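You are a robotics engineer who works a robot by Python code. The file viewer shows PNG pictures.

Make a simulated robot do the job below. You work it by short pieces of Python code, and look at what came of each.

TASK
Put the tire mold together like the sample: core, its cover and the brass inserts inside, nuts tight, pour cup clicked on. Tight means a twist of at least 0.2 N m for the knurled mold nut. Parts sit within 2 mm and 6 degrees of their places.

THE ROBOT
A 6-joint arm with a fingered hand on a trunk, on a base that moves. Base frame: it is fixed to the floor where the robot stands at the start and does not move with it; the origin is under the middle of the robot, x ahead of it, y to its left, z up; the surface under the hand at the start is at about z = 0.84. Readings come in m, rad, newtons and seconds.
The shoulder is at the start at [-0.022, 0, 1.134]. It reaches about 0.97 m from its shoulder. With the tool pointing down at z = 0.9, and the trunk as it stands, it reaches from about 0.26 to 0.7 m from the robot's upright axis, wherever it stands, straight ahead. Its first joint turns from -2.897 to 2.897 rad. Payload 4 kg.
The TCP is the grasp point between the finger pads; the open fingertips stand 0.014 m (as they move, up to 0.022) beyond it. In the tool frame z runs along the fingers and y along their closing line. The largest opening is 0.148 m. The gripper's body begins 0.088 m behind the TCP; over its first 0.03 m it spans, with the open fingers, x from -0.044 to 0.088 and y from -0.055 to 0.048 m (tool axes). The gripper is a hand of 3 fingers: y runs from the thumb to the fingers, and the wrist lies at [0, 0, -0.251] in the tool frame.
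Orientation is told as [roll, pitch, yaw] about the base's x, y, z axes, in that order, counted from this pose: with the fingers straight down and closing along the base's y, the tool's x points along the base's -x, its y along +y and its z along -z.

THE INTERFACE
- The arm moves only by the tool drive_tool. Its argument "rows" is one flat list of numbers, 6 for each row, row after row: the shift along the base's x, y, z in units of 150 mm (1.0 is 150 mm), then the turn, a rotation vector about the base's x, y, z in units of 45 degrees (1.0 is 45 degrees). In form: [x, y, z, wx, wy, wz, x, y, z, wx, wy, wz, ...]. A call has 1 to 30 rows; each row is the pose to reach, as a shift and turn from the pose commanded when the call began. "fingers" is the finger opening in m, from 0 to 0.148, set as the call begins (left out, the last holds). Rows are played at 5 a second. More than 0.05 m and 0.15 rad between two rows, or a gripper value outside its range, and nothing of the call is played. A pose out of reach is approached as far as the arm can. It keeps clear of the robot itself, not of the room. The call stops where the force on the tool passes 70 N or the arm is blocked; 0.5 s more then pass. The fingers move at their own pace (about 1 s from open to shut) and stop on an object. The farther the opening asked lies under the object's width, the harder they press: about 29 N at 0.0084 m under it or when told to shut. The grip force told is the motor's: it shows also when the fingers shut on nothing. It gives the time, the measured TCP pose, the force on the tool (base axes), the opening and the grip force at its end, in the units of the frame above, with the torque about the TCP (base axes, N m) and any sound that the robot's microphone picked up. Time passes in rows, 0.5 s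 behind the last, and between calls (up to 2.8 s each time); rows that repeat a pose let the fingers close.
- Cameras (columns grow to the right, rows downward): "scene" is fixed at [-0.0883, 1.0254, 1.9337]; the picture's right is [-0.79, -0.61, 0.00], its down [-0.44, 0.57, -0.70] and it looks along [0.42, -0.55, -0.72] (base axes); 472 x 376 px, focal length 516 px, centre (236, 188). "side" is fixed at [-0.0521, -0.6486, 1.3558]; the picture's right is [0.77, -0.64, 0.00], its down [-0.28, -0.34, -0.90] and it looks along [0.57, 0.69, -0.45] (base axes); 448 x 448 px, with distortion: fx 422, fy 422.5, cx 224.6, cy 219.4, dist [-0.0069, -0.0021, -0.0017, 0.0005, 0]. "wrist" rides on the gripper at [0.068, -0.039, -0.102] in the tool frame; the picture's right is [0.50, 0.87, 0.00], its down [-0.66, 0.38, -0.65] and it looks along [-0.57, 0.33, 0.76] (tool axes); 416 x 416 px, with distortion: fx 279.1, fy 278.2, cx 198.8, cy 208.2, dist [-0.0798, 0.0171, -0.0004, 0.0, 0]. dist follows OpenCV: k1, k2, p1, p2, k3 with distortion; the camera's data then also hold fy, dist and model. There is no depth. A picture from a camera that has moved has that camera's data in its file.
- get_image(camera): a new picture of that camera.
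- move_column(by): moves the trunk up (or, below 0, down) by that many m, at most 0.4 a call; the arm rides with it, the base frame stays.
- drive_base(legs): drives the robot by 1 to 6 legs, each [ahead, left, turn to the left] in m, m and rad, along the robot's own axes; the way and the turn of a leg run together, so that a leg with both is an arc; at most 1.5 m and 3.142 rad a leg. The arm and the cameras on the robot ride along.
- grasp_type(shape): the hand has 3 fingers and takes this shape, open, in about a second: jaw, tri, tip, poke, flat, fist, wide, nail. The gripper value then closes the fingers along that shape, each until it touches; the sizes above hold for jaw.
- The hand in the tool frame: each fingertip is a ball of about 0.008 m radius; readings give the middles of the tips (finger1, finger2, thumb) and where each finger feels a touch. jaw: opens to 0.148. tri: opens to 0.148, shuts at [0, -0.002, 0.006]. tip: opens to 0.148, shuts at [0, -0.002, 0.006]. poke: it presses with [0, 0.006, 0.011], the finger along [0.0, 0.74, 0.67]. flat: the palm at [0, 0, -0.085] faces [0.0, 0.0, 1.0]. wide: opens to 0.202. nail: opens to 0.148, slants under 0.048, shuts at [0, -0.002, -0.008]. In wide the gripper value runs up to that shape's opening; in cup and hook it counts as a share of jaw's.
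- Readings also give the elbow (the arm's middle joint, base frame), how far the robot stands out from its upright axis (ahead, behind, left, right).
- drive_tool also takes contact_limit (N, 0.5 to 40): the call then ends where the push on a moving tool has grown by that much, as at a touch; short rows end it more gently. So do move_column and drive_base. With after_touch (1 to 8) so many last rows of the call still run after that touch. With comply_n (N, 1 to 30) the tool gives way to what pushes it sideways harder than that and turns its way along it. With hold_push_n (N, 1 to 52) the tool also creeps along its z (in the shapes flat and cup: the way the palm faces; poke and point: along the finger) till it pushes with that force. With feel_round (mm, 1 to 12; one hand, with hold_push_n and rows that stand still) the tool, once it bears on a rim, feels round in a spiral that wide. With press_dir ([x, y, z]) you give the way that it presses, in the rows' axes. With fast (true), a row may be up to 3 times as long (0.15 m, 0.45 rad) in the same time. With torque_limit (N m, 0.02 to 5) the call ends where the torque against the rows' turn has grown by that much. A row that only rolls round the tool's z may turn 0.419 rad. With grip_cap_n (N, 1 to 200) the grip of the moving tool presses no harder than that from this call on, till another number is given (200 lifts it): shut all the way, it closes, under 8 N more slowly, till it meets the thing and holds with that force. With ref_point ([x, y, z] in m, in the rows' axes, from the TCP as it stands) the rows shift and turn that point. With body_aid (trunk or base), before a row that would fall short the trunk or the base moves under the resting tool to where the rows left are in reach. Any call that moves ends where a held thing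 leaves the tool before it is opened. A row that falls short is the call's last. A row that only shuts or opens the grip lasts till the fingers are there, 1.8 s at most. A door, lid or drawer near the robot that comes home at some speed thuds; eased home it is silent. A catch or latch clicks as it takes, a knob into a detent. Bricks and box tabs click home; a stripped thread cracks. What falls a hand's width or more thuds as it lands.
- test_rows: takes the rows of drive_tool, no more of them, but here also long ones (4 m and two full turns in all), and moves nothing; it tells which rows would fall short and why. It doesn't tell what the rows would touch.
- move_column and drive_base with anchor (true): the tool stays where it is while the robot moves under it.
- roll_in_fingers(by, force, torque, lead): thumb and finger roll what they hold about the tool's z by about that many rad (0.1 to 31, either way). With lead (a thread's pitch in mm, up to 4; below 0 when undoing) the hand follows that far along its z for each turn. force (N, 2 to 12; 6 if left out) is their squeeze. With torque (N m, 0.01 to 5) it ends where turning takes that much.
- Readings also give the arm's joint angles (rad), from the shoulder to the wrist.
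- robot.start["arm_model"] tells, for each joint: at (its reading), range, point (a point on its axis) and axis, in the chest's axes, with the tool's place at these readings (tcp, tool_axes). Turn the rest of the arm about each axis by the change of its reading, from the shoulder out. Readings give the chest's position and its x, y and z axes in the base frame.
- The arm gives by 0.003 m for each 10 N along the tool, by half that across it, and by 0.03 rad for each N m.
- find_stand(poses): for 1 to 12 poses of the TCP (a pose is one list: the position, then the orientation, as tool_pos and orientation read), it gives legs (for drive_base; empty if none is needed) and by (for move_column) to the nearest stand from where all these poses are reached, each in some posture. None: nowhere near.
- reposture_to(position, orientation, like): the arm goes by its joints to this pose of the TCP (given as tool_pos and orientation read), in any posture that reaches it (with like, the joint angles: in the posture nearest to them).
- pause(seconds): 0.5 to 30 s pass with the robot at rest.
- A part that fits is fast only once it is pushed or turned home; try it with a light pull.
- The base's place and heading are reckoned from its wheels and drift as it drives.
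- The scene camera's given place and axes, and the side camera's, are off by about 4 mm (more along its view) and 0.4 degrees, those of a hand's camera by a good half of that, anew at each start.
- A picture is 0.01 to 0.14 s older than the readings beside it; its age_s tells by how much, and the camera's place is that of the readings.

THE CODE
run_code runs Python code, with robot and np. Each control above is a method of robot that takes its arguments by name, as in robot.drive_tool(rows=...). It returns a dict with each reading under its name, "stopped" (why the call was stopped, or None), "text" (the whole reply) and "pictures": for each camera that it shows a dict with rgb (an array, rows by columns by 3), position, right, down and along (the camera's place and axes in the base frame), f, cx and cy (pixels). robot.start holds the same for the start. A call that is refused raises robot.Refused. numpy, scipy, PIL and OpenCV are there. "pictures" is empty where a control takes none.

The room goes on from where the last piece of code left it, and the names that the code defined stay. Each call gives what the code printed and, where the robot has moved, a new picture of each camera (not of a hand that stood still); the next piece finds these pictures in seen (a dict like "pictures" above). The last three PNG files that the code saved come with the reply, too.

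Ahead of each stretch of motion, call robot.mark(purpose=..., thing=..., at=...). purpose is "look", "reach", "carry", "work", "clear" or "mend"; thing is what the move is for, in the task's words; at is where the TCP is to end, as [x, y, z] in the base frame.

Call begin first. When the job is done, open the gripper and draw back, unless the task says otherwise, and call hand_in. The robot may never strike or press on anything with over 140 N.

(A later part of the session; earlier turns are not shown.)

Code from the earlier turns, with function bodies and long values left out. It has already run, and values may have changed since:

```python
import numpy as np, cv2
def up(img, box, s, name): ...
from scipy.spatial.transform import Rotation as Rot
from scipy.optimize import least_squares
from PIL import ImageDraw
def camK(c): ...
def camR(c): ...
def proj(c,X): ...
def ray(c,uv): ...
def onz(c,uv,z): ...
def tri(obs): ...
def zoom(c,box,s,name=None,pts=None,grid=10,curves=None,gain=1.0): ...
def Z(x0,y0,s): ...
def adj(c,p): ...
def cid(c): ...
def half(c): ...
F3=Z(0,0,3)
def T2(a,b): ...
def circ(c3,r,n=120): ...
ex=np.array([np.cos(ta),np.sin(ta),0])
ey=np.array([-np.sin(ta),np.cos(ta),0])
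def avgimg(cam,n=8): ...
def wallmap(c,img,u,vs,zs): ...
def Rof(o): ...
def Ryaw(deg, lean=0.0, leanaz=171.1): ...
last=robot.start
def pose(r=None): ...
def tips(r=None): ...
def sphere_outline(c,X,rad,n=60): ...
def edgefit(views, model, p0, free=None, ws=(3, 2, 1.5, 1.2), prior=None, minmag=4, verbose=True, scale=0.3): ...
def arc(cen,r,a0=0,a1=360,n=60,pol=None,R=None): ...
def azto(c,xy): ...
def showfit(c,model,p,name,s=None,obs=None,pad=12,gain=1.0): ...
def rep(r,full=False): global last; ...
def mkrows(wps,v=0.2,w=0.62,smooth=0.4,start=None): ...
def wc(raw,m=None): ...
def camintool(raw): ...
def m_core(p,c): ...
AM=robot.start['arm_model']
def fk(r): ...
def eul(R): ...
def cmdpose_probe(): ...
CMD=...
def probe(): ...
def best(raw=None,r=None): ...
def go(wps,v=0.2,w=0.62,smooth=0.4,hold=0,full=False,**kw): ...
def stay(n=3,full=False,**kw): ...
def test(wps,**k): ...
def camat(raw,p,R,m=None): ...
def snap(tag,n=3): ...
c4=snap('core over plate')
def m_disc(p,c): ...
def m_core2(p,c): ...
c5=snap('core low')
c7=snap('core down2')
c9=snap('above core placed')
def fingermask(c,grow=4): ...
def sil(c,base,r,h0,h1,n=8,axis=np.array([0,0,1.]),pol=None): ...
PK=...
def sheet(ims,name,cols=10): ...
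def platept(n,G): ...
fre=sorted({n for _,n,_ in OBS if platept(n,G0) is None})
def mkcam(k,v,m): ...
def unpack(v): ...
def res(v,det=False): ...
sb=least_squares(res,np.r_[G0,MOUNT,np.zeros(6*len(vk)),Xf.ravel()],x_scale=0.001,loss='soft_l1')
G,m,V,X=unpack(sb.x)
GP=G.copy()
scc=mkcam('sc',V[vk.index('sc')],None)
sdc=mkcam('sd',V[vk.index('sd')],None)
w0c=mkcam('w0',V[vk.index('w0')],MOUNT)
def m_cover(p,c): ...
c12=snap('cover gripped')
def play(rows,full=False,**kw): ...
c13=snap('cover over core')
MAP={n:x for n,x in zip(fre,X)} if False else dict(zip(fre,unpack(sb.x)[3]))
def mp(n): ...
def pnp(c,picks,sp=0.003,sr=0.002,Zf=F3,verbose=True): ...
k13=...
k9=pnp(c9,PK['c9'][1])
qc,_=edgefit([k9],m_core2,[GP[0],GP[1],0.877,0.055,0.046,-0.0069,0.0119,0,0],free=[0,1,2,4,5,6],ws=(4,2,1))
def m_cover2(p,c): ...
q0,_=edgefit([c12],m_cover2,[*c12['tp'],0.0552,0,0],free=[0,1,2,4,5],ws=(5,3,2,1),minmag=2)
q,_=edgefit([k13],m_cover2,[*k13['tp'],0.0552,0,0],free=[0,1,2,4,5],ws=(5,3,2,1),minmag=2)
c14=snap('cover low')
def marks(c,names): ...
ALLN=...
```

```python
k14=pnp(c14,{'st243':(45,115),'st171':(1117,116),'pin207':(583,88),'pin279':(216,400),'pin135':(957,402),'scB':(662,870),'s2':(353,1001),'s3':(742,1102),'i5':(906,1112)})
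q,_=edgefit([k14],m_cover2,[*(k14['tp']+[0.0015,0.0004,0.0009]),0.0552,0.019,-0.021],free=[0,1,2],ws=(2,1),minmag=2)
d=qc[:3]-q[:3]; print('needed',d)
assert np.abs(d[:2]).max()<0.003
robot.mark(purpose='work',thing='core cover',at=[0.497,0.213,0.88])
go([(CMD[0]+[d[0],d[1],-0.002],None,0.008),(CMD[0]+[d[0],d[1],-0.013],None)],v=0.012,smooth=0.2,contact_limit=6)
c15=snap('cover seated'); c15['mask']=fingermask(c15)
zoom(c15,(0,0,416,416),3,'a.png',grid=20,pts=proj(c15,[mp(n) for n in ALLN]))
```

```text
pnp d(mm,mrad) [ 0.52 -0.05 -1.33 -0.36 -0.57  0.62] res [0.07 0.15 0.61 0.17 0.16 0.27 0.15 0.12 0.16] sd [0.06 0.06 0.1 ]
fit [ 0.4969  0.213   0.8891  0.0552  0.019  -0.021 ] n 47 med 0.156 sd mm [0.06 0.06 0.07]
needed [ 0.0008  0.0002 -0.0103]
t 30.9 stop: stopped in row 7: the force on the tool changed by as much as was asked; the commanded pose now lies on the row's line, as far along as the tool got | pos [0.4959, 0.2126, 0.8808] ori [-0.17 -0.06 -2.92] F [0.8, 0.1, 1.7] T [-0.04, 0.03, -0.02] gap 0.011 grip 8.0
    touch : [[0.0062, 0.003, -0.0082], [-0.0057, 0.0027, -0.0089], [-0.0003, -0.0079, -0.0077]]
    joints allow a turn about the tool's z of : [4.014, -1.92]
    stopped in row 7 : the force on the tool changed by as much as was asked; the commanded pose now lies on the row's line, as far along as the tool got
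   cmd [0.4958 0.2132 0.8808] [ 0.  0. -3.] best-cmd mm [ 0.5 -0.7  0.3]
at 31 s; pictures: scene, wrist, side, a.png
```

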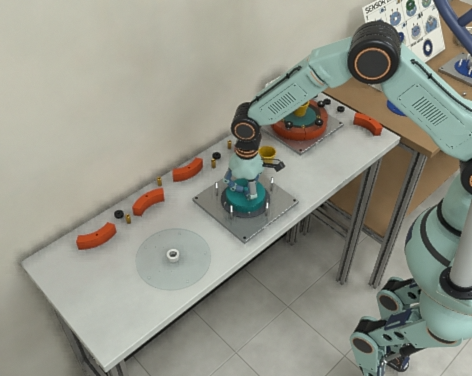

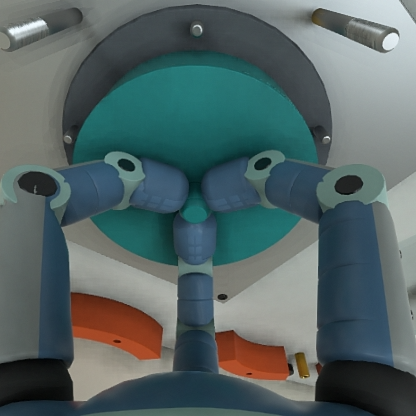

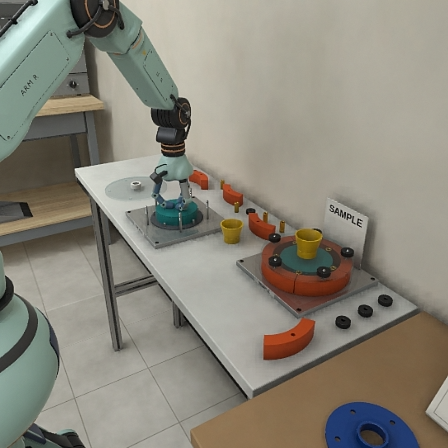

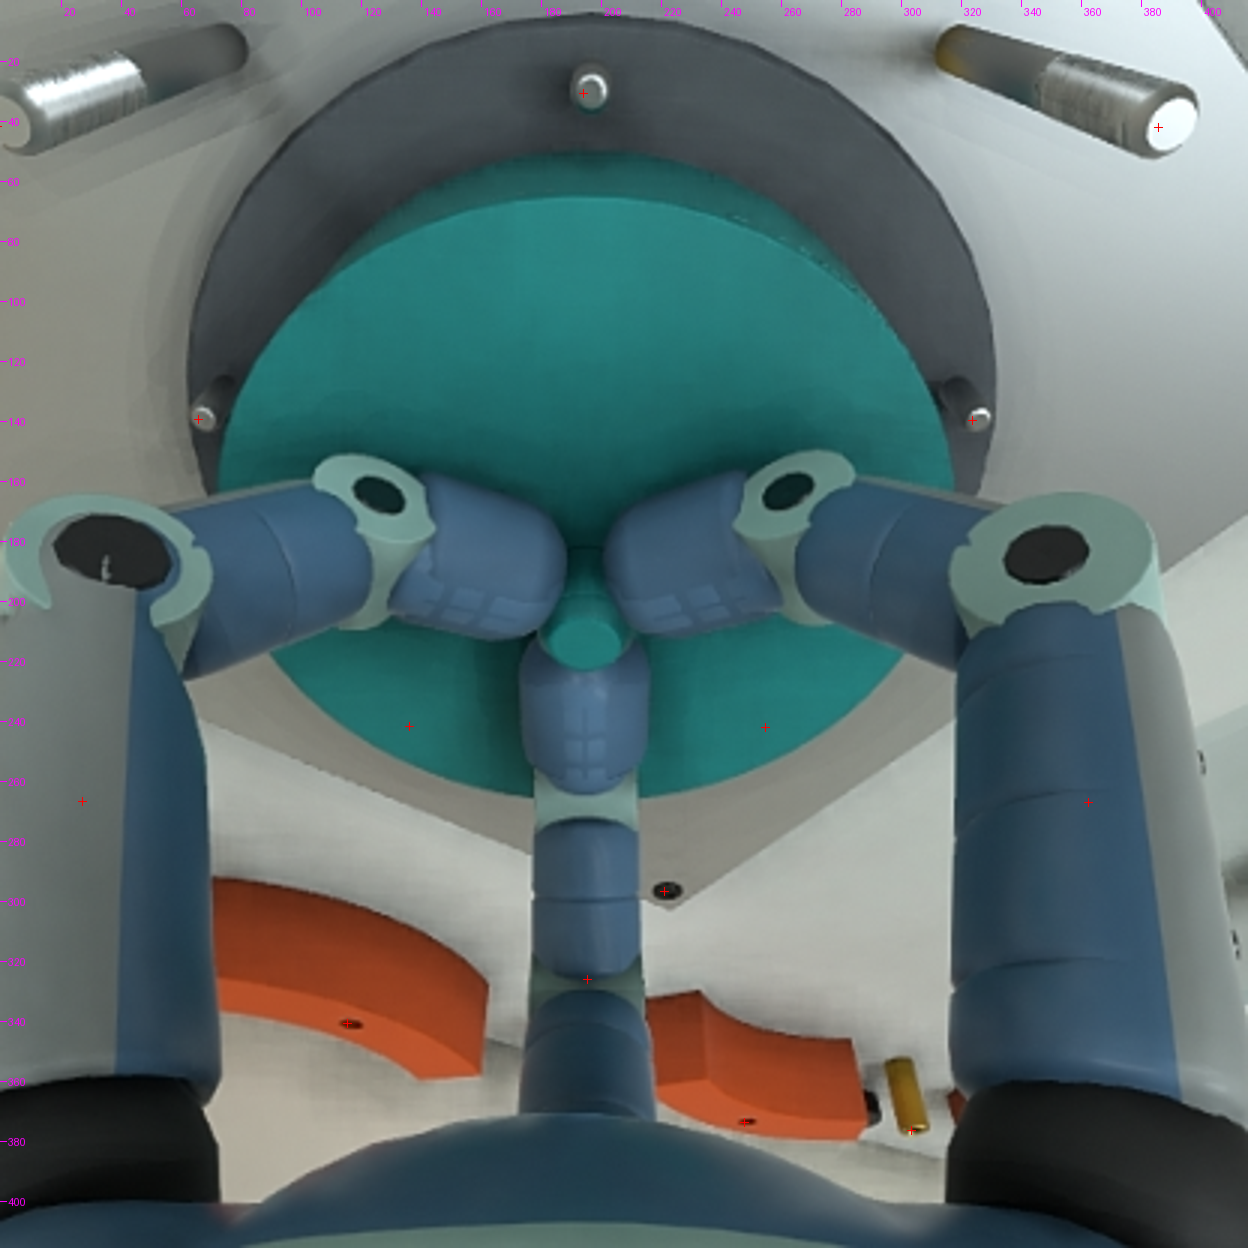

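```python
k15=pnp(c15,{'st171':(1171,124),'pin207':(591,91),'pin279':(203,419),'pin135':(979,419),'scB':(668,891),'s2':(351,1024),'s3':(747,1122),'i5':(914,1130)})
def m_cover3(p,c):
    x,y,z,r,a,b=p; R=Rot.from_rotvec([a,b,0]).as_matrix(); o=np.array([x,y,z])
    return [arc(o,r,120,295,40,R=R),arc(o,r,-25,15,12,R=R),arc(o,r,40,80,12,R=R)]
q,_=edgefit([k15],m_cover3,[0.4975,0.2131,0.882,0.0551,0,0],free=[0,1,2,4,5],ws=(3,2,1),minmag=2)
if abs(q[2]-0.882)<0.0015:
    robot.mark(purpose='clear',thing='core cover',at=[0.52,0.19,0.95])
    stay(2,fingers=0.026)
    go([(CMD[0]+[0,0,0.035],None,0.1),([0.51,0.20,0.955],None)])
    c16=snap('cover placed'); zoom(c16,(0,0,416,416),3,'a.png',grid=20,pts=proj(c16,[mp(n) for n in ALLN]))
```

```text
pnp d(mm,mrad) [ 0.67 -0.71 -0.1   0.51  0.03 -0.3 ] res [0.06 0.08 0.1  0.06 0.05 0.13 0.11 0.07] sd [0.06 0.09 0.14]
fit [ 0.498   0.2128  0.8822  0.0551  0.0025 -0.0028] n 55 med 0.086 sd mm [0.04 0.03 0.09 1.51 1.62]
t 32.4 stop: None | pos [0.4958, 0.2124, 0.8808] ori [-0.06  0.   -2.86] F [0.6, 0.0, 0.5] T [-0.01, -0.04, -0.02] gap 0.0262 grip 0.1
    mean force : [0.23, 0.07, 1.44]
    joints allow a turn about the tool's z of : [4.014, -1.92]
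   cmd [0.4958 0.2132 0.8808] [ 0.  0. -3.] best-cmd mm [ 0.1 -1.   0. ]
t 33.8 stop: None | pos [0.5119, 0.2015, 0.9575] ori [ 0.   -0.06 -2.86] F [-0.4, 0.7, -0.9] T [-0.02, -0.01, -0.05] gap 0.0254 grip 0.0
    joints allow a turn about the tool's z of : [4.014, -1.745]
   cmd [0.51  0.2   0.955] [ 0.  0. -3.] best-cmd mm [2.4 0.8 2.1]
at 34 s; pictures: scene, wrist, side, a.png
```

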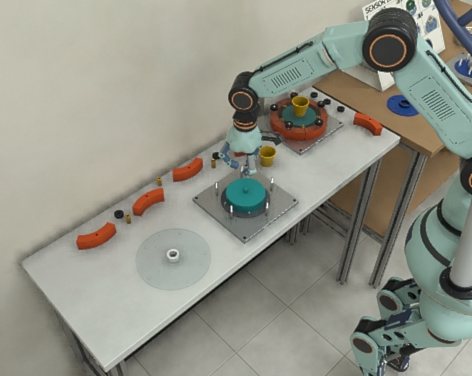

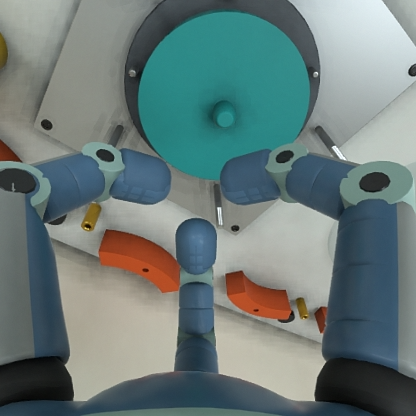

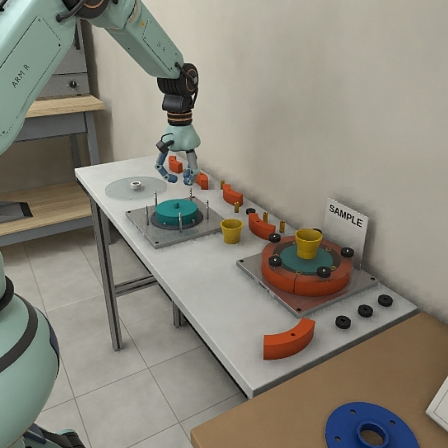

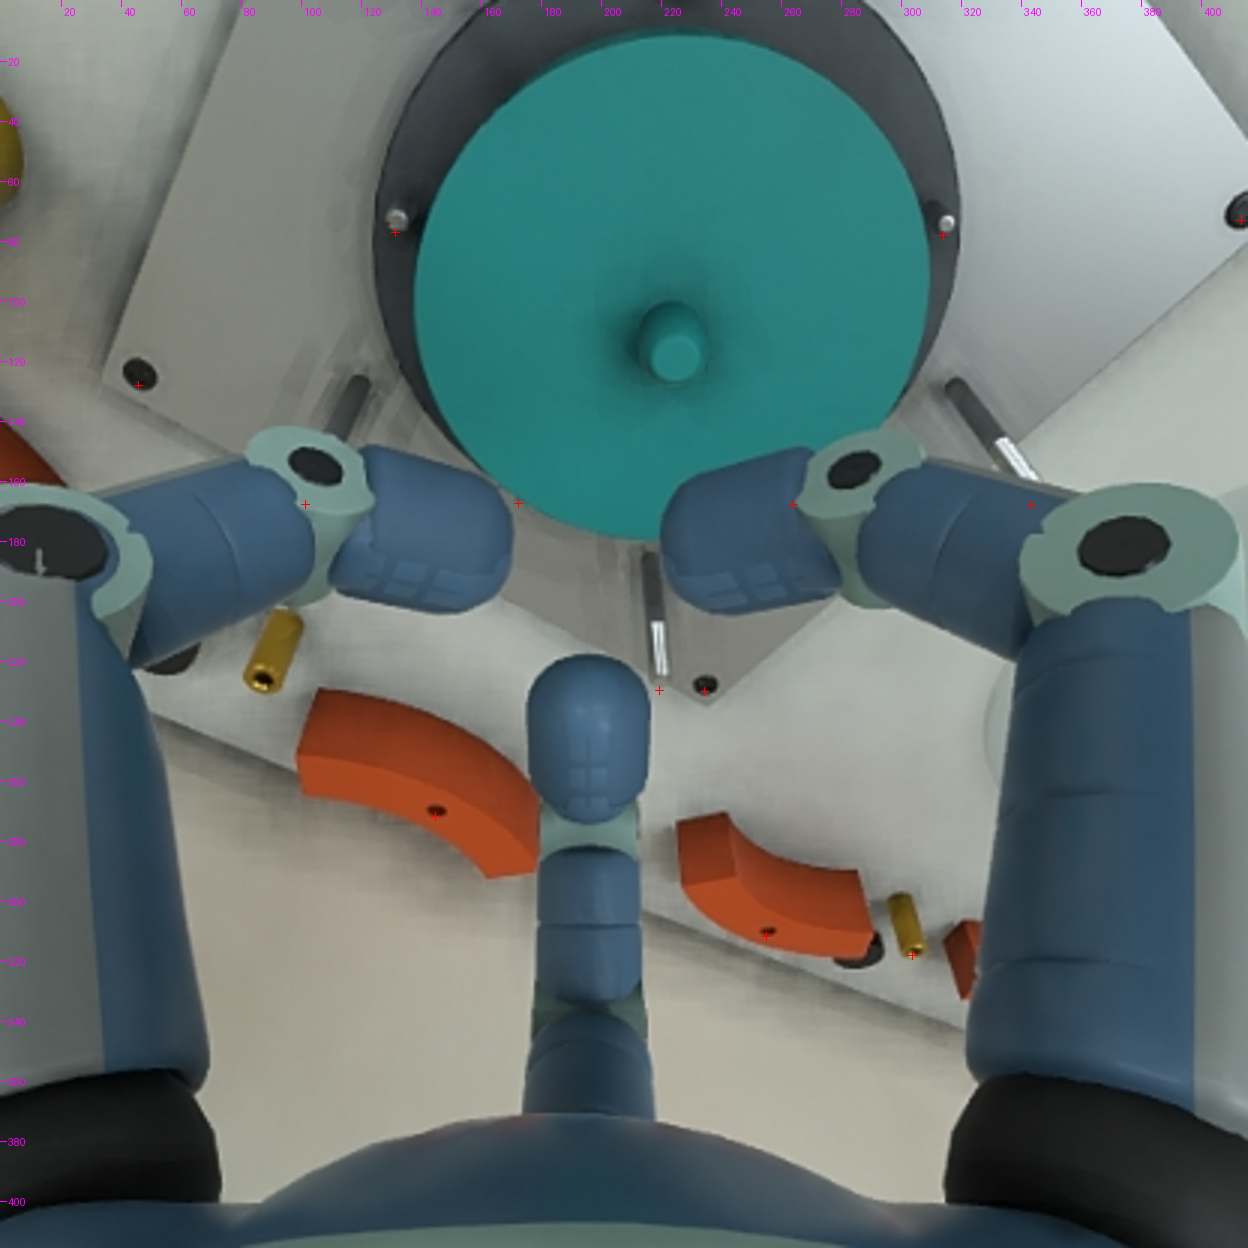

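```python
k4=pnp(c4,PK['c4'][1]); k5=pnp(c5,PK['c5'][1]); k7=pnp(c7,PK['c7'][1])
k16=pnp(c16,{'pin279':(397,219),'pin135':(947,223),'scB':(706,684),'scC':(140,375),'st27':(660,680),'s2':(436,810),'s3':(767,931),'i3':(263,680),'i5':(915,950)})
for k in (k4,k5,k9,k16,k7): k['mask']=fingermask(k)
ZT=0.8425
def m_ins(p,c):
    x,y,zb,h,r,rb=p; az=azto(c,(0.6616,0.1566))
    return [sil(c,(x,y,zb),r,0.003,h-0.003,10),arc((x,y,zb),r,az-70,az+70,10),arc((x,y,zb+h),r-0.0005,az+110,az+250,10)]
pi_,_=edgefit([k4,k5,k9,k16,scc,sdc,w0c],m_ins,[0.6616,0.1566,ZT,0.026,0.006,0.003],free=[0,1,2,3,4],ws=(2,1.5,1))
ims=[showfit(k,m_ins,pi_,None,s=12,pad=8) for k in (k4,k5,k9,k16)]
sheet(ims,'a.png',4)
def seg_geom(p):
    x,y,th,zt,ri,ro,h,ha,Rh=p[:9]
    R=Rot.from_euler('z',th).as_matrix()
    if len(p)>9: R=Rot.from_rotvec([p[9],p[10],0]).as_matrix()@R
    o=np.array([x,y,zt])-R@np.array([Rh,0,0]); return o,R
def line(a,b,n=8,pol=None):
    t=np.linspace(0.12,0.88,n)[:,None]; return (a+(b-a)*t,np.tile((b-a)/np.linalg.norm(b-a),(n,1)),pol)
def m_seg(p,c,pf=None):
    x,y,th,zt,ri,ro,h,ha,Rh=p[:9]; o,R=seg_geom(p); of,Rf=seg_geom(p if pf is None else pf)
    A=np.rad2deg(ha); n=R[:,2]; out=[arc(o,ro,-A+1,A-1,30,R=R),arc(o,ri,-A+1,A-1,26,R=R)]
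    P=lambda r,a,dz=0:o+R@np.array([r*np.cos(a),r*np.sin(a),dz])
    cl=Rf.T@(c['position']-of)
    for sg in (1,-1):
        out.append(line(P(ri,sg*ha),P(ro,sg*ha)))
        nf=np.array([-np.sin(sg*0.625),np.cos(sg*0.625),0])*sg
        if cl@nf>0.01: out.append(line(P(ri,sg*ha,-h),P(ro,sg*ha,-h)))
        for r in (ri,ro):
            rad=np.array([np.cos(sg*0.625),np.sin(sg*0.625),0]); vis=(cl@rad>0.1) if r is ro else (cl@rad<0.066)
            if cl@nf>0.01 or vis: out.append(line(P(r,sg*ha),P(r,sg*ha,-h),6))
    a=np.deg2rad(np.linspace(-34,34,24)); U=np.c_[np.cos(a),np.sin(a),0*a]; T=np.c_[-np.sin(a),np.cos(a),0*a]
    vo=U@cl>0.105; vi=U@cl<0.06
    out.append((o+(ro*U[vo])@R.T-h*n,T[vo]@R.T,None)); out.append((o+(ri*U[vi])@R.T-h*n,T[vi]@R.T,None))
    return out
ps0=[0.3778,-0.3088,np.deg2rad(-100),0.8735,0.0715,0.098,0.031,0.625,0.083]
showfit(w0c,m_seg,ps0,'b.png')
ps2=[0.6938,0.2289,np.deg2rad(175),0.8737,0.0715,0.098,0.031,0.625,0.083]
showfit(k9,m_seg,ps2,'c.png')
```

```text
pnp d(mm,mrad) [-1.51  0.08  0.74 -0.19  0.55 -0.12] res [0.28 0.34 0.35 0.31 0.12 0.22 0.07 0.14 0.19 0.09 0.15] sd [0.12 0.13 0.19]
pnp d(mm,mrad) [ 0.3   0.55 -2.4   0.13 -1.78 -0.36] res [0.3  0.54 0.06 0.22 0.21 1.32 0.05 0.02 0.06 0.08] sd [0.08 0.07 0.11]
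pnp d(mm,mrad) [-0.12 -0.1   0.17 -0.6   0.01  0.36] res [0.66 0.36 0.5  0.23 0.57 0.15 0.2  0.09 0.04 0.23 0.34] sd [0.06 0.08 0.12]
pnp d(mm,mrad) [ 2.33  0.69  1.28 -0.19 -0.63 -0.16] res [0.1  0.27 0.08 0.12 0.38 0.14 0.39 0.09 0.4 ] sd [0.21 0.21 0.32]
fit [0.6612 0.1566 0.8402 0.0287 0.0063 0.003 ] n 254 med 0.106 sd mm [0.13 0.03 0.14 0.12 0.03]
at 34 s; pictures: b.png, c.png
```

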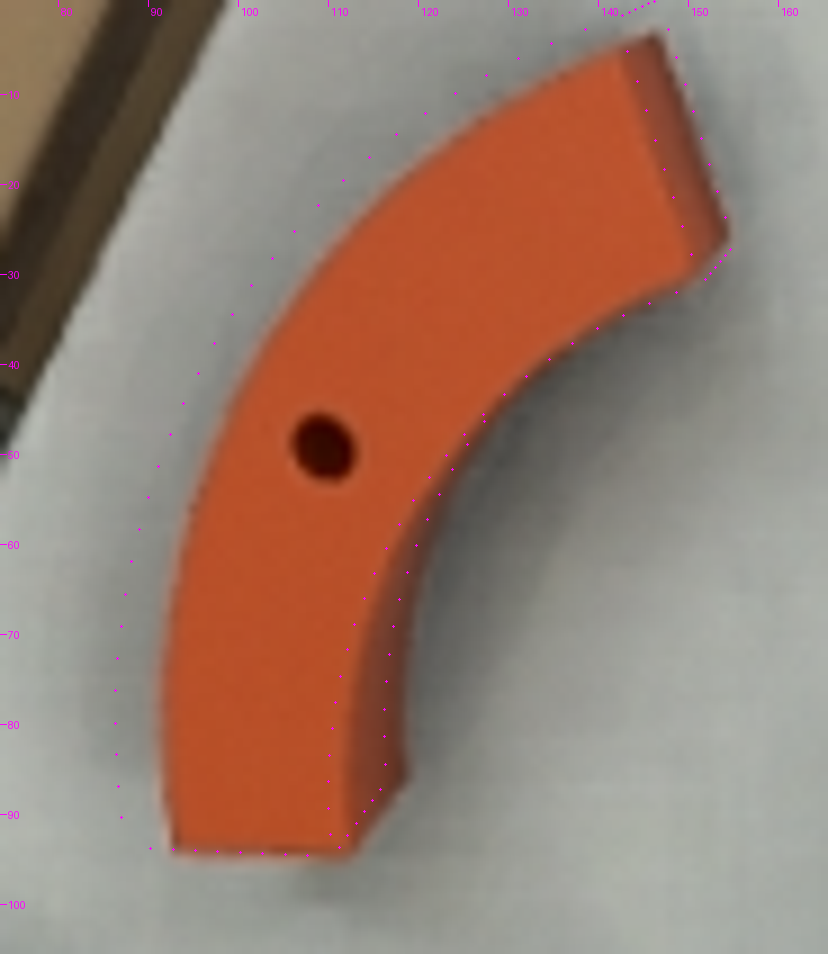

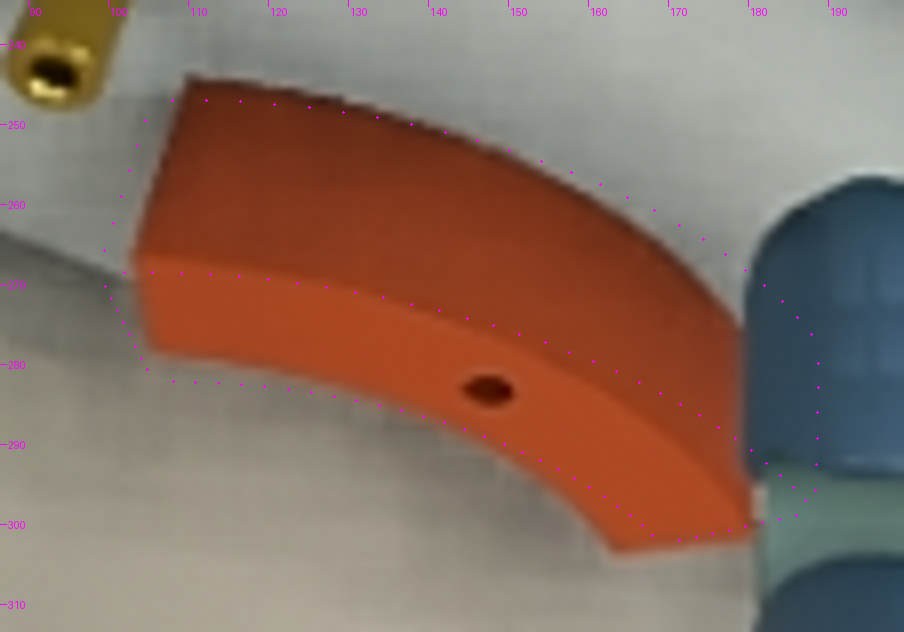

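```python
ps0,_=edgefit([w0c,sdc,scc],m_seg,[0.3778,-0.3088,np.deg2rad(-98.5),0.873,0.0715,0.0945,0.032,0.625,0.083],ws=(3,2,1.5,1))
ps2,_=edgefit([k9,k4,k5,k16,scc],m_seg,[0.6938,0.2289,np.deg2rad(168),0.873,*ps0[4:]],ws=(3,2,1.5,1))
ps3,_=edgefit([k9,k4,k5,k16,scc],m_seg,[0.7122,0.3896,np.deg2rad(-9),0.873,*ps2[4:]],free=[0,1,2,3],ws=(3,2,1.5,1))
ps1,_=edgefit([w0c,sdc,scc],m_seg,[0.6202,0.0283,np.deg2rad(171),0.873,*ps2[4:]],free=[0,1,2,3],ws=(3,2,1.5,1))
ps4,_=edgefit([sdc,scc],m_seg,[0.7175,0.569,np.deg2rad(171),0.873,*ps2[4:]],free=[0,1,2],ws=(3,2,1.5,1))
print([np.rad2deg(p[2]).round(1) for p in (ps0,ps1,ps2,ps3,ps4)])
sheet([showfit(w0c,m_seg,ps0,None,s=5),showfit(k9,m_seg,ps2,None,s=5),showfit(k5,m_seg,ps3,None,s=5),showfit(scc,m_seg,ps4,None,s=8),showfit(sdc,m_seg,ps1,None,s=8)],'d.png',3)
sheet([showfit(k,m_ins,pi_,None,s=12,pad=8) for k in (k4,k5,k9,k16)],'e.png',2)
```

```text
code11:56: RuntimeWarning: invalid value encountered in sqrt
  try: sdv=np.sqrt(np.diag(np.linalg.inv(J.T@J)))*0.25
fit [ 0.3868 -0.2482 -1.7098  0.872   0.0714  0.0945  0.0326  0.6199  0.0225] n 356 med 0.105 sd mm [ nan  nan 1.01 0.09 0.43 0.43 0.18 3.2   nan]
fit [-9.7058  2.6883  2.9092  0.877   0.0792  0.1017  0.0364  0.5982 10.7126] n 141 med 0.341 sd mm [655466.28 155136.03      4.22      0.42      1.32      1.29      0.23      9.03 673574.97]
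numpy/_core/fromnumeric.py:3860: RuntimeWarning: Mean of empty slice.
  return _methods._mean(a, axis=axis, dtype=dtype,
numpy/_core/_methods.py:144: RuntimeWarning: invalid value encountered in scalar divide
  ret = ret.dtype.type(ret / rcount)
fit [ 0.7122  0.3896 -0.1571  0.873   0.0792  0.1017  0.0364  0.5982 10.7126] n 0 med nan sd mm None
fit [ 0.6202  0.0283  2.9845  0.873   0.0792  0.1017  0.0364  0.5982 10.7126] n 0 med nan sd mm None
fit [ 0.7175  0.569   2.9845  0.873   0.0792  0.1017  0.0364  0.5982 10.7126] n 0 med nan sd mm None
[np.float64(-98.0), np.float64(171.0), np.float64(166.7), np.float64(-9.0), np.float64(171.0)]
Traceback (most recent call last):
  File "code33", line 8, in <module>
    sheet([showfit(w0c,m_seg,ps0,None,s=5),showfit(k9,m_seg,ps2,None,s=5),showfit(k5,m_seg,ps3,None,s=5),showfit(scc,m_seg,ps4,None,s=8),showfit(sdc,m_seg,ps1,None,s=8)],'d.png',3)
                                                                          ~~~~~~~^^^^^^^^^^^^^^^^^^^^^^^
  File "code11", line 70, in showfit
    im=zoom(c,(*lo,*hi),s,gain=gain); d=ImageDraw.Draw(im)
  File "code2", line 39, in zoom
    im=Image.fromarray(sub).resize(((x1-x0)*s,(y1-y0)*s),Image.BICUBIC)
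ValueError: height and width must be > 0
at 34 s; pictures: none, as the robot has not moved
```

```python
FR=[0,1,2,3,4,5,6,7]
ps0,_=edgefit([w0c,sdc,scc],m_seg,[0.3778,-0.3088,np.deg2rad(-98.0),0.872,0.0715,0.0945,0.032,0.622,0.083],free=FR,ws=(2,1.5,1))
SD=[0.0715,0.0945,0.0322,0.624,0.083]
ps2,_=edgefit([k9,k4,k5,k16,scc],m_seg,[0.6938,0.2289,np.deg2rad(167),0.873,*SD],free=[0,1,2,3],ws=(5,3,2,1.5,1))
ps2b,_=edgefit([k9,k4,k5,k16,scc],m_seg,ps2,free=FR,ws=(1.5,1))
ps3,_=edgefit([k9,k4,k5,k16,scc],m_seg,[0.7122,0.3896,np.deg2rad(-9),0.873,*SD],free=[0,1,2,3],ws=(3,2,1.5,1))
ps1,_=edgefit([w0c,sdc,scc],m_seg,[0.6202,0.0283,np.deg2rad(171),0.873,*SD],free=[0,1,2,3],ws=(3,2,1.5,1))
ps4,_=edgefit([sdc,scc],m_seg,[0.7175,0.569,np.deg2rad(171),0.873,*SD],free=[0,1,2],ws=(3,2,1.5,1))
print([np.rad2deg(p[2]).round(1) for p in (ps0,ps1,ps2,ps3,ps4)])
sheet([showfit(w0c,m_seg,ps0,None,s=4),showfit(k9,m_seg,ps2,None,s=5),showfit(k5,m_seg,ps3,None,s=5),showfit(scc,m_seg,ps4,None,s=8),showfit(sdc,m_seg,ps1,None,s=8)],'d.png',3)
sheet([showfit(k,m_ins,pi_,None,s=12,pad=8) for k in (k4,k5,k9,k16)],'e.png',2)
```

```text
fit [ 0.3784 -0.3081 -1.7098  0.872   0.0715  0.0945  0.0326  0.6195  0.083 ] n 356 med 0.103 sd mm [0.09 0.45 1.   0.09 0.43 0.43 0.18 3.2 ]
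fit [0.6946 0.2296 2.8829 0.8735 0.0715 0.0945 0.0322 0.624  0.083 ] n 506 med 0.198 sd mm [0.14 0.05 1.19 0.1 ]
fit [0.6934 0.2295 2.8886 0.8736 0.07   0.0935 0.0325 0.6261 0.083 ] n 508 med 0.1 sd mm [0.51 0.15 1.21 0.09 0.47 0.47 0.06 3.64]
fit [ 0.7118  0.3899 -0.1417  0.8738  0.0715  0.0945  0.0322  0.624   0.083 ] n 592 med 0.199 sd mm [0.12 0.11 1.31 0.08]
fit [0.6213 0.0288 2.9493 0.8727 0.0715 0.0945 0.0322 0.624  0.083 ] n 327 med 0.135 sd mm [0.16 0.15 2.5  0.16]
fit [0.7184 0.569  2.8105 0.873  0.0715 0.0945 0.0322 0.624  0.083 ] n 203 med 0.121 sd mm [0.17 0.32 4.4 ]
[np.float64(-98.0), np.float64(169.0), np.float64(165.2), np.float64(-8.1), np.float64(161.0)]
at 34 s; pictures: d.png, e.png
```

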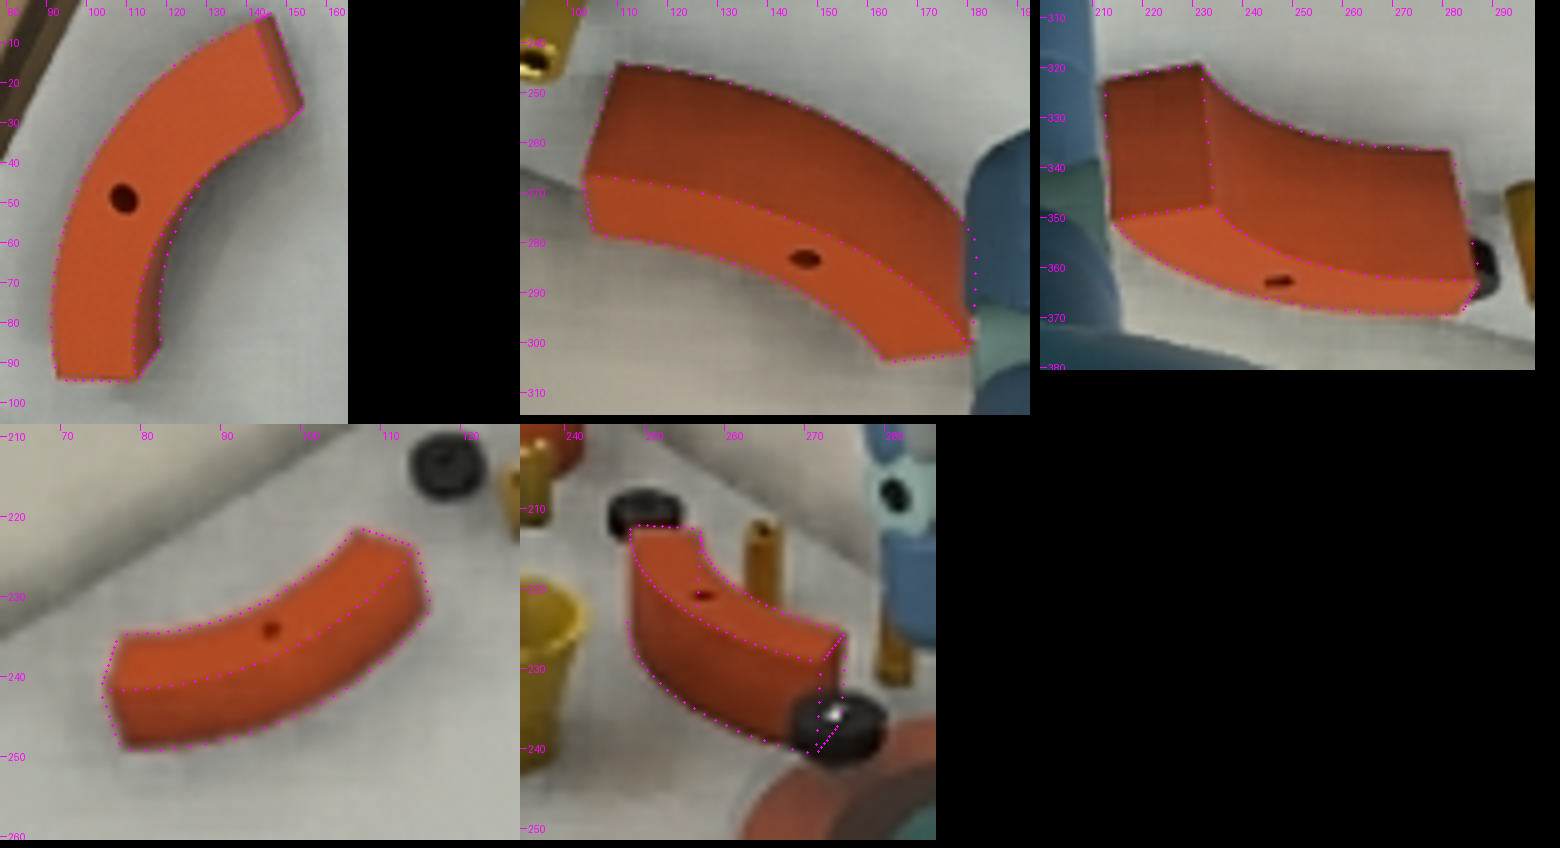

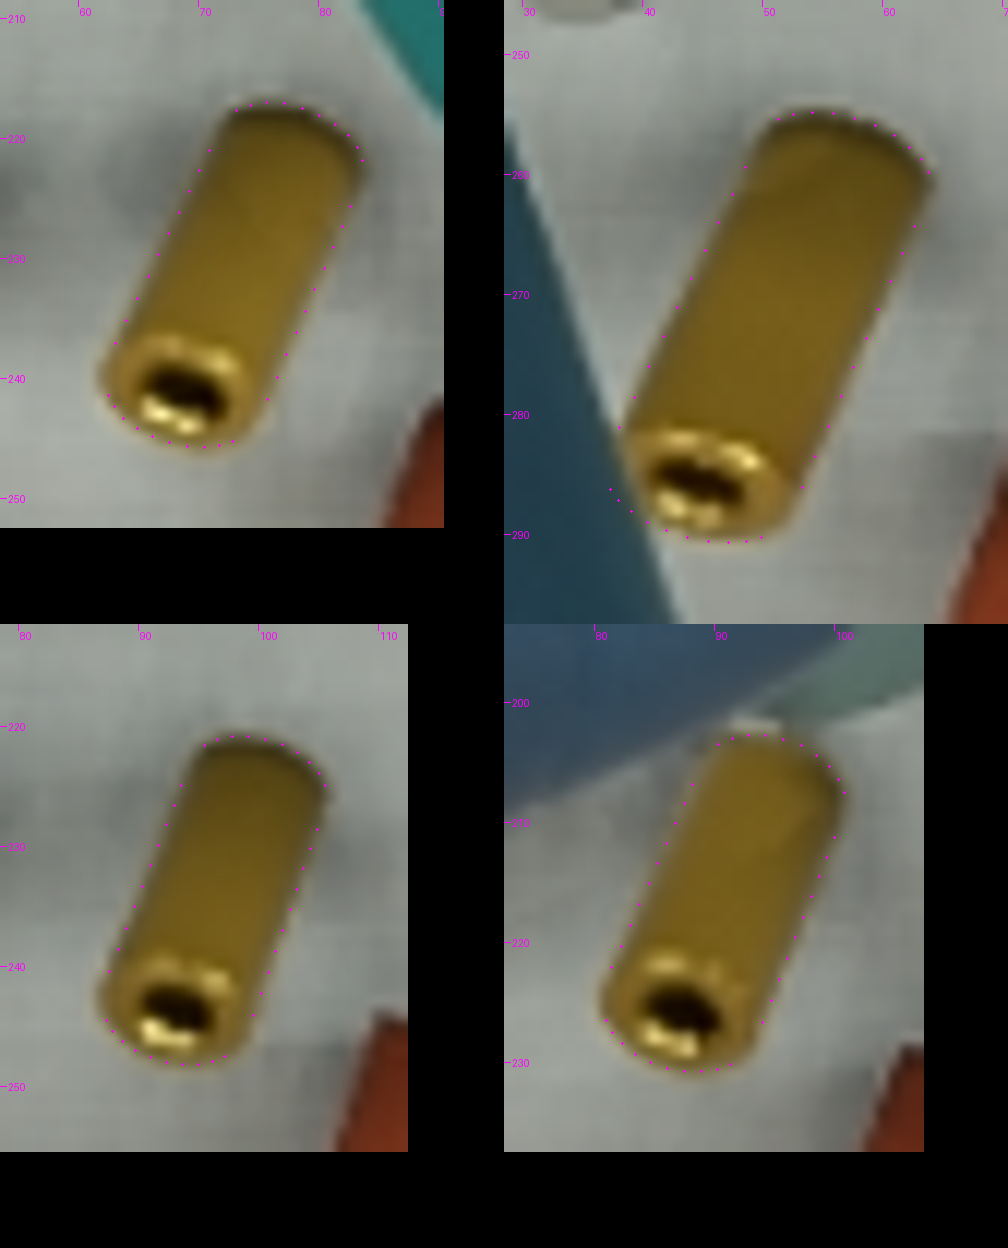

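```python
SD=[0.0710,0.0942,0.0323,0.623,0.083]
CH0=np.array([-0.050,-0.0035,1.138]); CA=np.array(robot.start['chest axes']).T
RNG=np.array(AM['range'])
def fkq(q,base):
    r={'joint angles':q,'chest position':np.r_[base[:2],0]+Rot.from_euler('z',base[2]).apply(CH0),'chest axes':(Rot.from_euler('z',base[2]).as_matrix()@CA).T}
    return fk(r)
def ik(p,R,base,q0=None):
    az=np.arctan2(p[1]-base[1],p[0]-base[0])-base[2]; yaw=np.deg2rad(eul(R)[2])-base[2]
    q7=(-1.61+az-yaw+np.pi)%(2*np.pi)-np.pi
    q0=np.array([-az,0.6,1.8,0,0.6,q7]) if q0 is None else q0
    def f(v):
        P,Rm=fkq(np.insert(v,2,0),base); return np.r_[P-p,0.2*Rot.from_matrix(Rm@R.T).as_rotvec()]
    s=least_squares(f,q0); return s.x,np.abs(s.fun).max()
def uv2(u,v,z=0): return u*ex+v*ey+np.array([0,0,z])
T={'ins1':([.6736,-.0077,.872],Ryaw(6,4)),'ins2':([.677,.057,.872],Ryaw(-49,0)),'ins4':([.738,.313,.872],Ryaw(21,10)),'ins5':([.705,.47,.872],Ryaw(-39)),
 'seg0':([.378,-.313,.875],Ryaw(52)),'seg4':([.714,.571,.875],Ryaw(-49)),'seg4hi':([.714,.571,.95],Ryaw(-49)),'nutE':([.743,.471,.855],Ryaw(21)),'stud171':([.41,.227,.90],Ryaw(-39)),'stud171hi':([.41,.227,.96],Ryaw(-39)),'stud243':([.457,.135,.90],Ryaw(33)),'lid':([.526,.485,.86],Ryaw(0))}
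for b in [(0.08,0.29,-8.9),(0.08,0.29,0),(0.10,0.29,-8.9)]:
    base=np.r_[uv2(b[0],b[1])[:2],np.deg2rad(b[2])]; print(base)
    for k,(p,R) in T.items():
        q,e=ik(np.array(p),R,base); print('  ',k,np.round(q,2),round(e,4))
```

```text
[ 0.1239  0.2741 -0.1553]
   ins1 [ 0.31  0.85  1.3   0.08  0.81 -2.2 ] 0.0
   ins2 [ 0.21  0.83  1.33  0.03  0.86 -1.1 ] 0.0
   ins4 [-0.23  0.79  1.43 -0.12  0.63 -1.78] 0.0
   ins5 [-0.47  0.89  1.23 -0.07  0.91 -0.53] 0.0
   seg0 [0.98 0.97 1.14 0.12 0.97 2.6 ] 0.0
   seg4 [-0.61  1.04  0.92 -0.08  1.08 -0.23] 0.0
   seg4hi [-0.62  0.94  0.89 -0.08  1.2  -0.23] 0.0
   nutE [-0.46  1.03  0.99 -0.06  1.01 -1.61] 0.0
   stud171 [-0.    0.25  2.47 -0.    0.3  -1.04] 0.0
   stud171hi [-0.    0.07  2.44 -0.    0.51 -1.04] 0.0
   stud243 [ 0.22  0.35  2.25  0.07  0.42 -2.58] 0.0
   lid [-0.62  0.6   1.93 -0.15  0.51 -0.98] 0.0
[0.1239 0.2741 0.    ]
   ins1 [ 0.46  0.85  1.31  0.11  0.8  -2.21] 0.0
   ins2 [ 0.36  0.83  1.34  0.06  0.85 -1.11] 0.0
   ins4 [-0.08  0.79  1.43 -0.09  0.63 -1.79] 0.0
   ins5 [-0.32  0.89  1.22 -0.05  0.92 -0.54] 0.0
   seg0 [1.13 0.98 1.16 0.14 0.96 2.6 ] 0.0
   seg4 [-0.46  1.04  0.91 -0.06  1.09 -0.23] 0.0
   seg4hi [-0.47  0.94  0.88 -0.06  1.21 -0.23] 0.0
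   nutE [-0.3   1.02  0.99 -0.04  1.02 -1.61] 0.0
   stud171 [ 0.14  0.25  2.47  0.06  0.3  -1.09] 0.0
   stud171hi [ 0.15  0.07  2.44  0.04  0.51 -1.07] 0.0
   stud243 [ 0.37  0.35  2.25  0.11  0.42 -2.62] 0.0
   lid [-0.47  0.6   1.93 -0.11  0.51 -1.  ] 0.0
[ 0.1437  0.271  -0.1553]
   ins1 [ 0.32  0.81  1.4   0.09  0.76 -2.21] 0.0
   ins2 [ 0.21  0.79  1.43  0.04  0.8  -1.11] 0.0
   ins4 [-0.24  0.75  1.52 -0.13  0.58 -1.75] 0.0
   ins5 [-0.49  0.85  1.32 -0.08  0.86 -0.51] 0.0
   seg0 [1.01 0.94 1.2  0.13 0.93 2.57] 0.0
   seg4 [-0.63  0.99  1.04 -0.09  1.02 -0.2 ] 0.0
   seg4hi [-0.64  0.88  1.02 -0.08  1.14 -0.2 ] 0.0
   nutE [-0.47  0.97  1.11 -0.07  0.95 -1.59] 0.0
   stud171 [-0.    0.22  2.53 -0.    0.27 -1.04] 0.0
   stud171hi [-0.    0.03  2.5  -0.    0.49 -1.04] 0.0
   stud243 [ 0.23  0.32  2.31  0.08  0.39 -2.6 ] 0.0
   lid [-0.64  0.58  1.99 -0.16  0.48 -0.94] 0.0
at 34 s; pictures: none, as the robot has not moved
```

```python
robot.mark(purpose='reach',thing='brass insert',at=[0.705,0.47,0.872])
rep(robot.grasp_type(shape='tip'))
r=rep(robot.drive_base(legs=[[0.125,0.272,0.0]]),full=True)
CMD[1]=Rot.from_euler('z',r['robot x, y, heading'][2]+0.003).as_matrix()@CMD[1]; CMD[0]=probe(); print(CMD[0],eul(CMD[1]),best()[0],eul(best()[1]))
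c17=snap('after drive'); zoom(c17,(0,0,416,416),3,'a.png',grid=20,pts=proj(c17,[mp(n) for n in ALLN+['lid_collar']]+[[0.7184,0.569,0.873]]))
```

```text
t 34.7 stop: None | pos [0.5117, 0.2016, 0.9571] ori [-0.17  0.06 -2.86] F [0.0, -1.0, -0.4] T [-0.01, -0.03, 0.0] gap 0.1426 grip 0.1
time: 37.8
tool_pos: [0.6372, 0.4652, 0.9563]
orientation: [0.0, -0.001, -0.051]
ft_force: [-0.6, 0.3, 0.0]
wrist_torque: [0.02, -0.01, 0.03]
finger_gap: 0.1475
grip_force: 0.1
shape: tip
fingertips: [[0.071, 0.0404, 0.0059], [-0.0704, 0.0406, 0.0061], [0.0003, -0.0812, 0.0066]]
joint angles: [-0.37, 0.604, 0.0, 1.518, -0.059, 0.906, -1.119]
elbow: [0.3675, 0.3535, 1.3897]
trunk travel left (down, up): [-0.283, 0.034]
robot x, y, heading: [0.1224, 0.2657, -0.001]
stands out: [0.596, 0.272, 0.341, 0.26]
chest position: [0.0734, 0.2658, 1.1379]
chest axes: [[0.9924, 0.0, -0.1232], [0.0001, 1.0, 0.0003], [0.1232, -0.0003, 0.9924]]
[0.6373 0.4664 0.9565] [ 0.      0.     -2.8854] [0.637  0.4662 0.9563] [-0.0505 -0.0306 -2.8352]
at 38 s; pictures: scene, wrist, side, a.png
```

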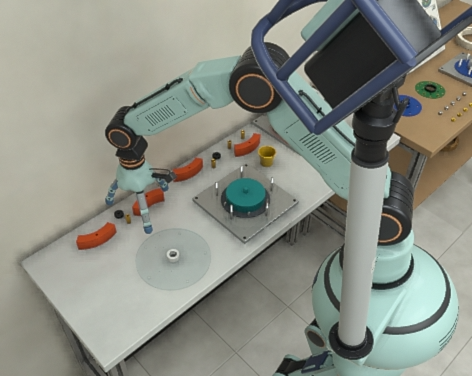

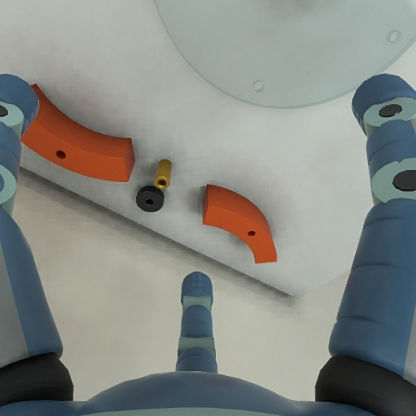

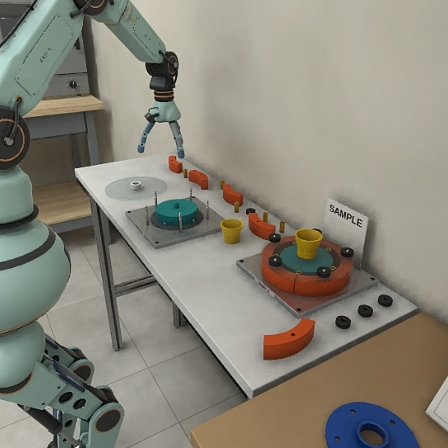

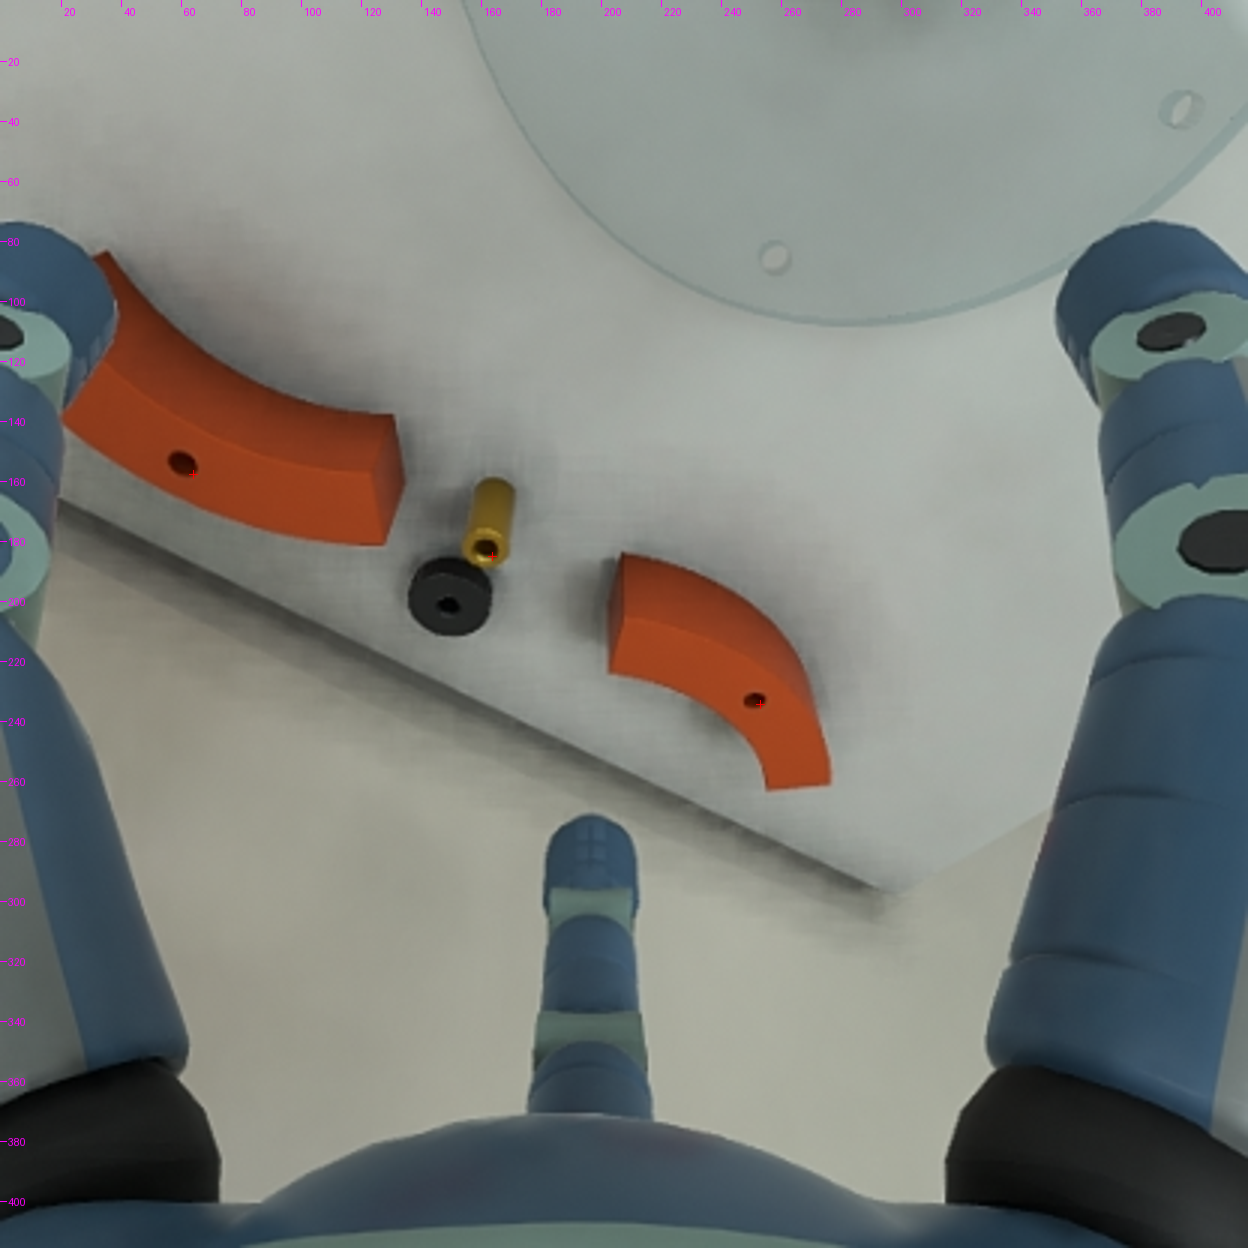

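```python
def movecam(c,v):
    c2=camat(c['raw'],c['tp']+v[:3],Rot.from_rotvec(v[3:6]).as_matrix()@c['tR'])
    if 'mask' in c: c2['mask']=c['mask']
    return c2
def locate(c,curvesfn,ws=(5,3,2,1.2),sr=0.002,sp=0.004,v0=None,minmag=4,verbose=True):
    # curvesfn(c) -> static curves in map frame; returns camera with refined tool pose
    cur=curvesfn(c); o=c['tp']
    def model(p,cc):
        Ri=Rot.from_rotvec(p[3:6]).as_matrix()
        return [((X-o-p[:3])@Ri+o,T@Ri,pol) for X,T,pol in cur]
    p,obs=edgefit([c],model,np.zeros(6) if v0 is None else v0,ws=ws,prior=lambda p:np.r_[p[:3]/sp,p[3:]/sr]*0.3,minmag=minmag,verbose=verbose)
    return movecam(c,p)
def drawcur(c,cur,name,box=(0,0,416,416),s=3,gain=1.0):
    im=zoom(c,box,s,grid=20 if s<6 else 10,gain=gain); d=ImageDraw.Draw(im)
    for X,_,_ in cur:
        if len(X):
            for u,v in proj(c,X):
                a,b=(u-max(0,int(box[0]))+.5)*s,(v-max(0,int(box[1]))+.5)*s; d.ellipse([a-1,b-1,a+1,b+1],fill=(255,0,255))
    if name: im.save(name)
    return im
for p in (ps0,ps1,ps2,ps3,ps4): p[4:9]=SD
c17['mask']=fingermask(c17)
k17=locate(c17,lambda c:m_seg(ps3,c)+m_seg(ps4,c))
OFF=k17['tp']-CMD[0]; print('OFF',OFF)
ZT=0.8406; HI=0.0283; RI=0.0062
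def m_ins2(p,c,pf=None):
    x,y,zb=p[:3]; az=azto(c,(p if pf is None else pf)[:2])
    return [sil(c,(x,y,zb),RI,0.003,HI-0.003,10),arc((x,y,zb),RI,az-70,az+70,10),arc((x,y,zb+HI),RI-0.0005,az+110,az+250,10)]
i5,_=edgefit([k17],m_ins2,[0.7049,0.4698,ZT],free=[0,1],ws=(3,2,1))
ps4n,_=edgefit([k17],m_seg,ps4,free=[0,1,2],ws=(2,1)); ps3n,_=edgefit([k17],m_seg,ps3,free=[0,1,2],ws=(2,1))
tg=np.array([i5[0],i5[1],0.900])-OFF
print(test([(tg+[-0.012,0,0.02],Ryaw(-42)),(tg,Ryaw(-46))]))
go([(tg+[-0.012,0,0.022],Ryaw(-42)),(tg,Ryaw(-46),0.06)],fingers=0.022,smooth=0.6)
c18=snap('above ins5'); print(last['fingertips'])
zoom(c18,(0,0,416,416),3,'a.png',grid=20,curves=[sphere_outline(c18,c18['tp']+c18['tR']@np.array(t),0.008,200) for t in last['fingertips']])
def fixed(cam):
    c=dict(scc if cam=='scene' else sdc); c['rgb']=robot.get_image(camera=cam)['pictures'][cam]['rgb']; return c
def zoomat(c,X,half_,s,name,**k):
    u,v=proj(c,X)[0]; return zoom(c,(u-half_,v-half_,u+half_,v+half_),s,name,**k)
zoomat(fixed('scene'),CMD[0]+[0,0,0.03],50,9,'b.png')
```

```text
fit [ 0.0022  0.0032 -0.0003 -0.0001  0.0054  0.004 ] n 207 med 0.112 sd mm [0.25 0.2  0.25 1.24 2.02 0.97]
OFF [ 0.0022  0.0032 -0.0003]
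fit [0.7053 0.4709 0.8406] n 36 med 0.182 sd mm [0.12 0.08]
fit [0.7184 0.5692 2.807  0.873  0.071  0.0942 0.0323 0.623  0.083 ] n 109 med 0.126 sd mm [0.06 0.08 1.47]
fit [ 0.7117  0.3897 -0.1469  0.8738  0.071   0.0942  0.0323  0.623   0.083 ] n 90 med 0.102 sd mm [0.04 0.07 1.5 ]
every row is in reach

t 40.4 stop: None | pos [0.7018, 0.4676, 0.9004] ori [ -0.23  -0.06 -45.89] F [1.1, 0.3, -0.5] T [0.01, 0.0, -0.02] gap 0.0238 grip 4.5
    joints allow a turn about the tool's z of : [3.316, -2.443]
   cmd [0.7031 0.4677 0.9003] [  0.   0. -46.] best-cmd mm [-0.7  0.1  0.2]
[[0.0116, 0.0071, 0.0039], [-0.0116, 0.007, 0.004], [0.0007, -0.0193, 0.0052]]
at 40 s; pictures: scene, wrist, side, a.png, b.png
```

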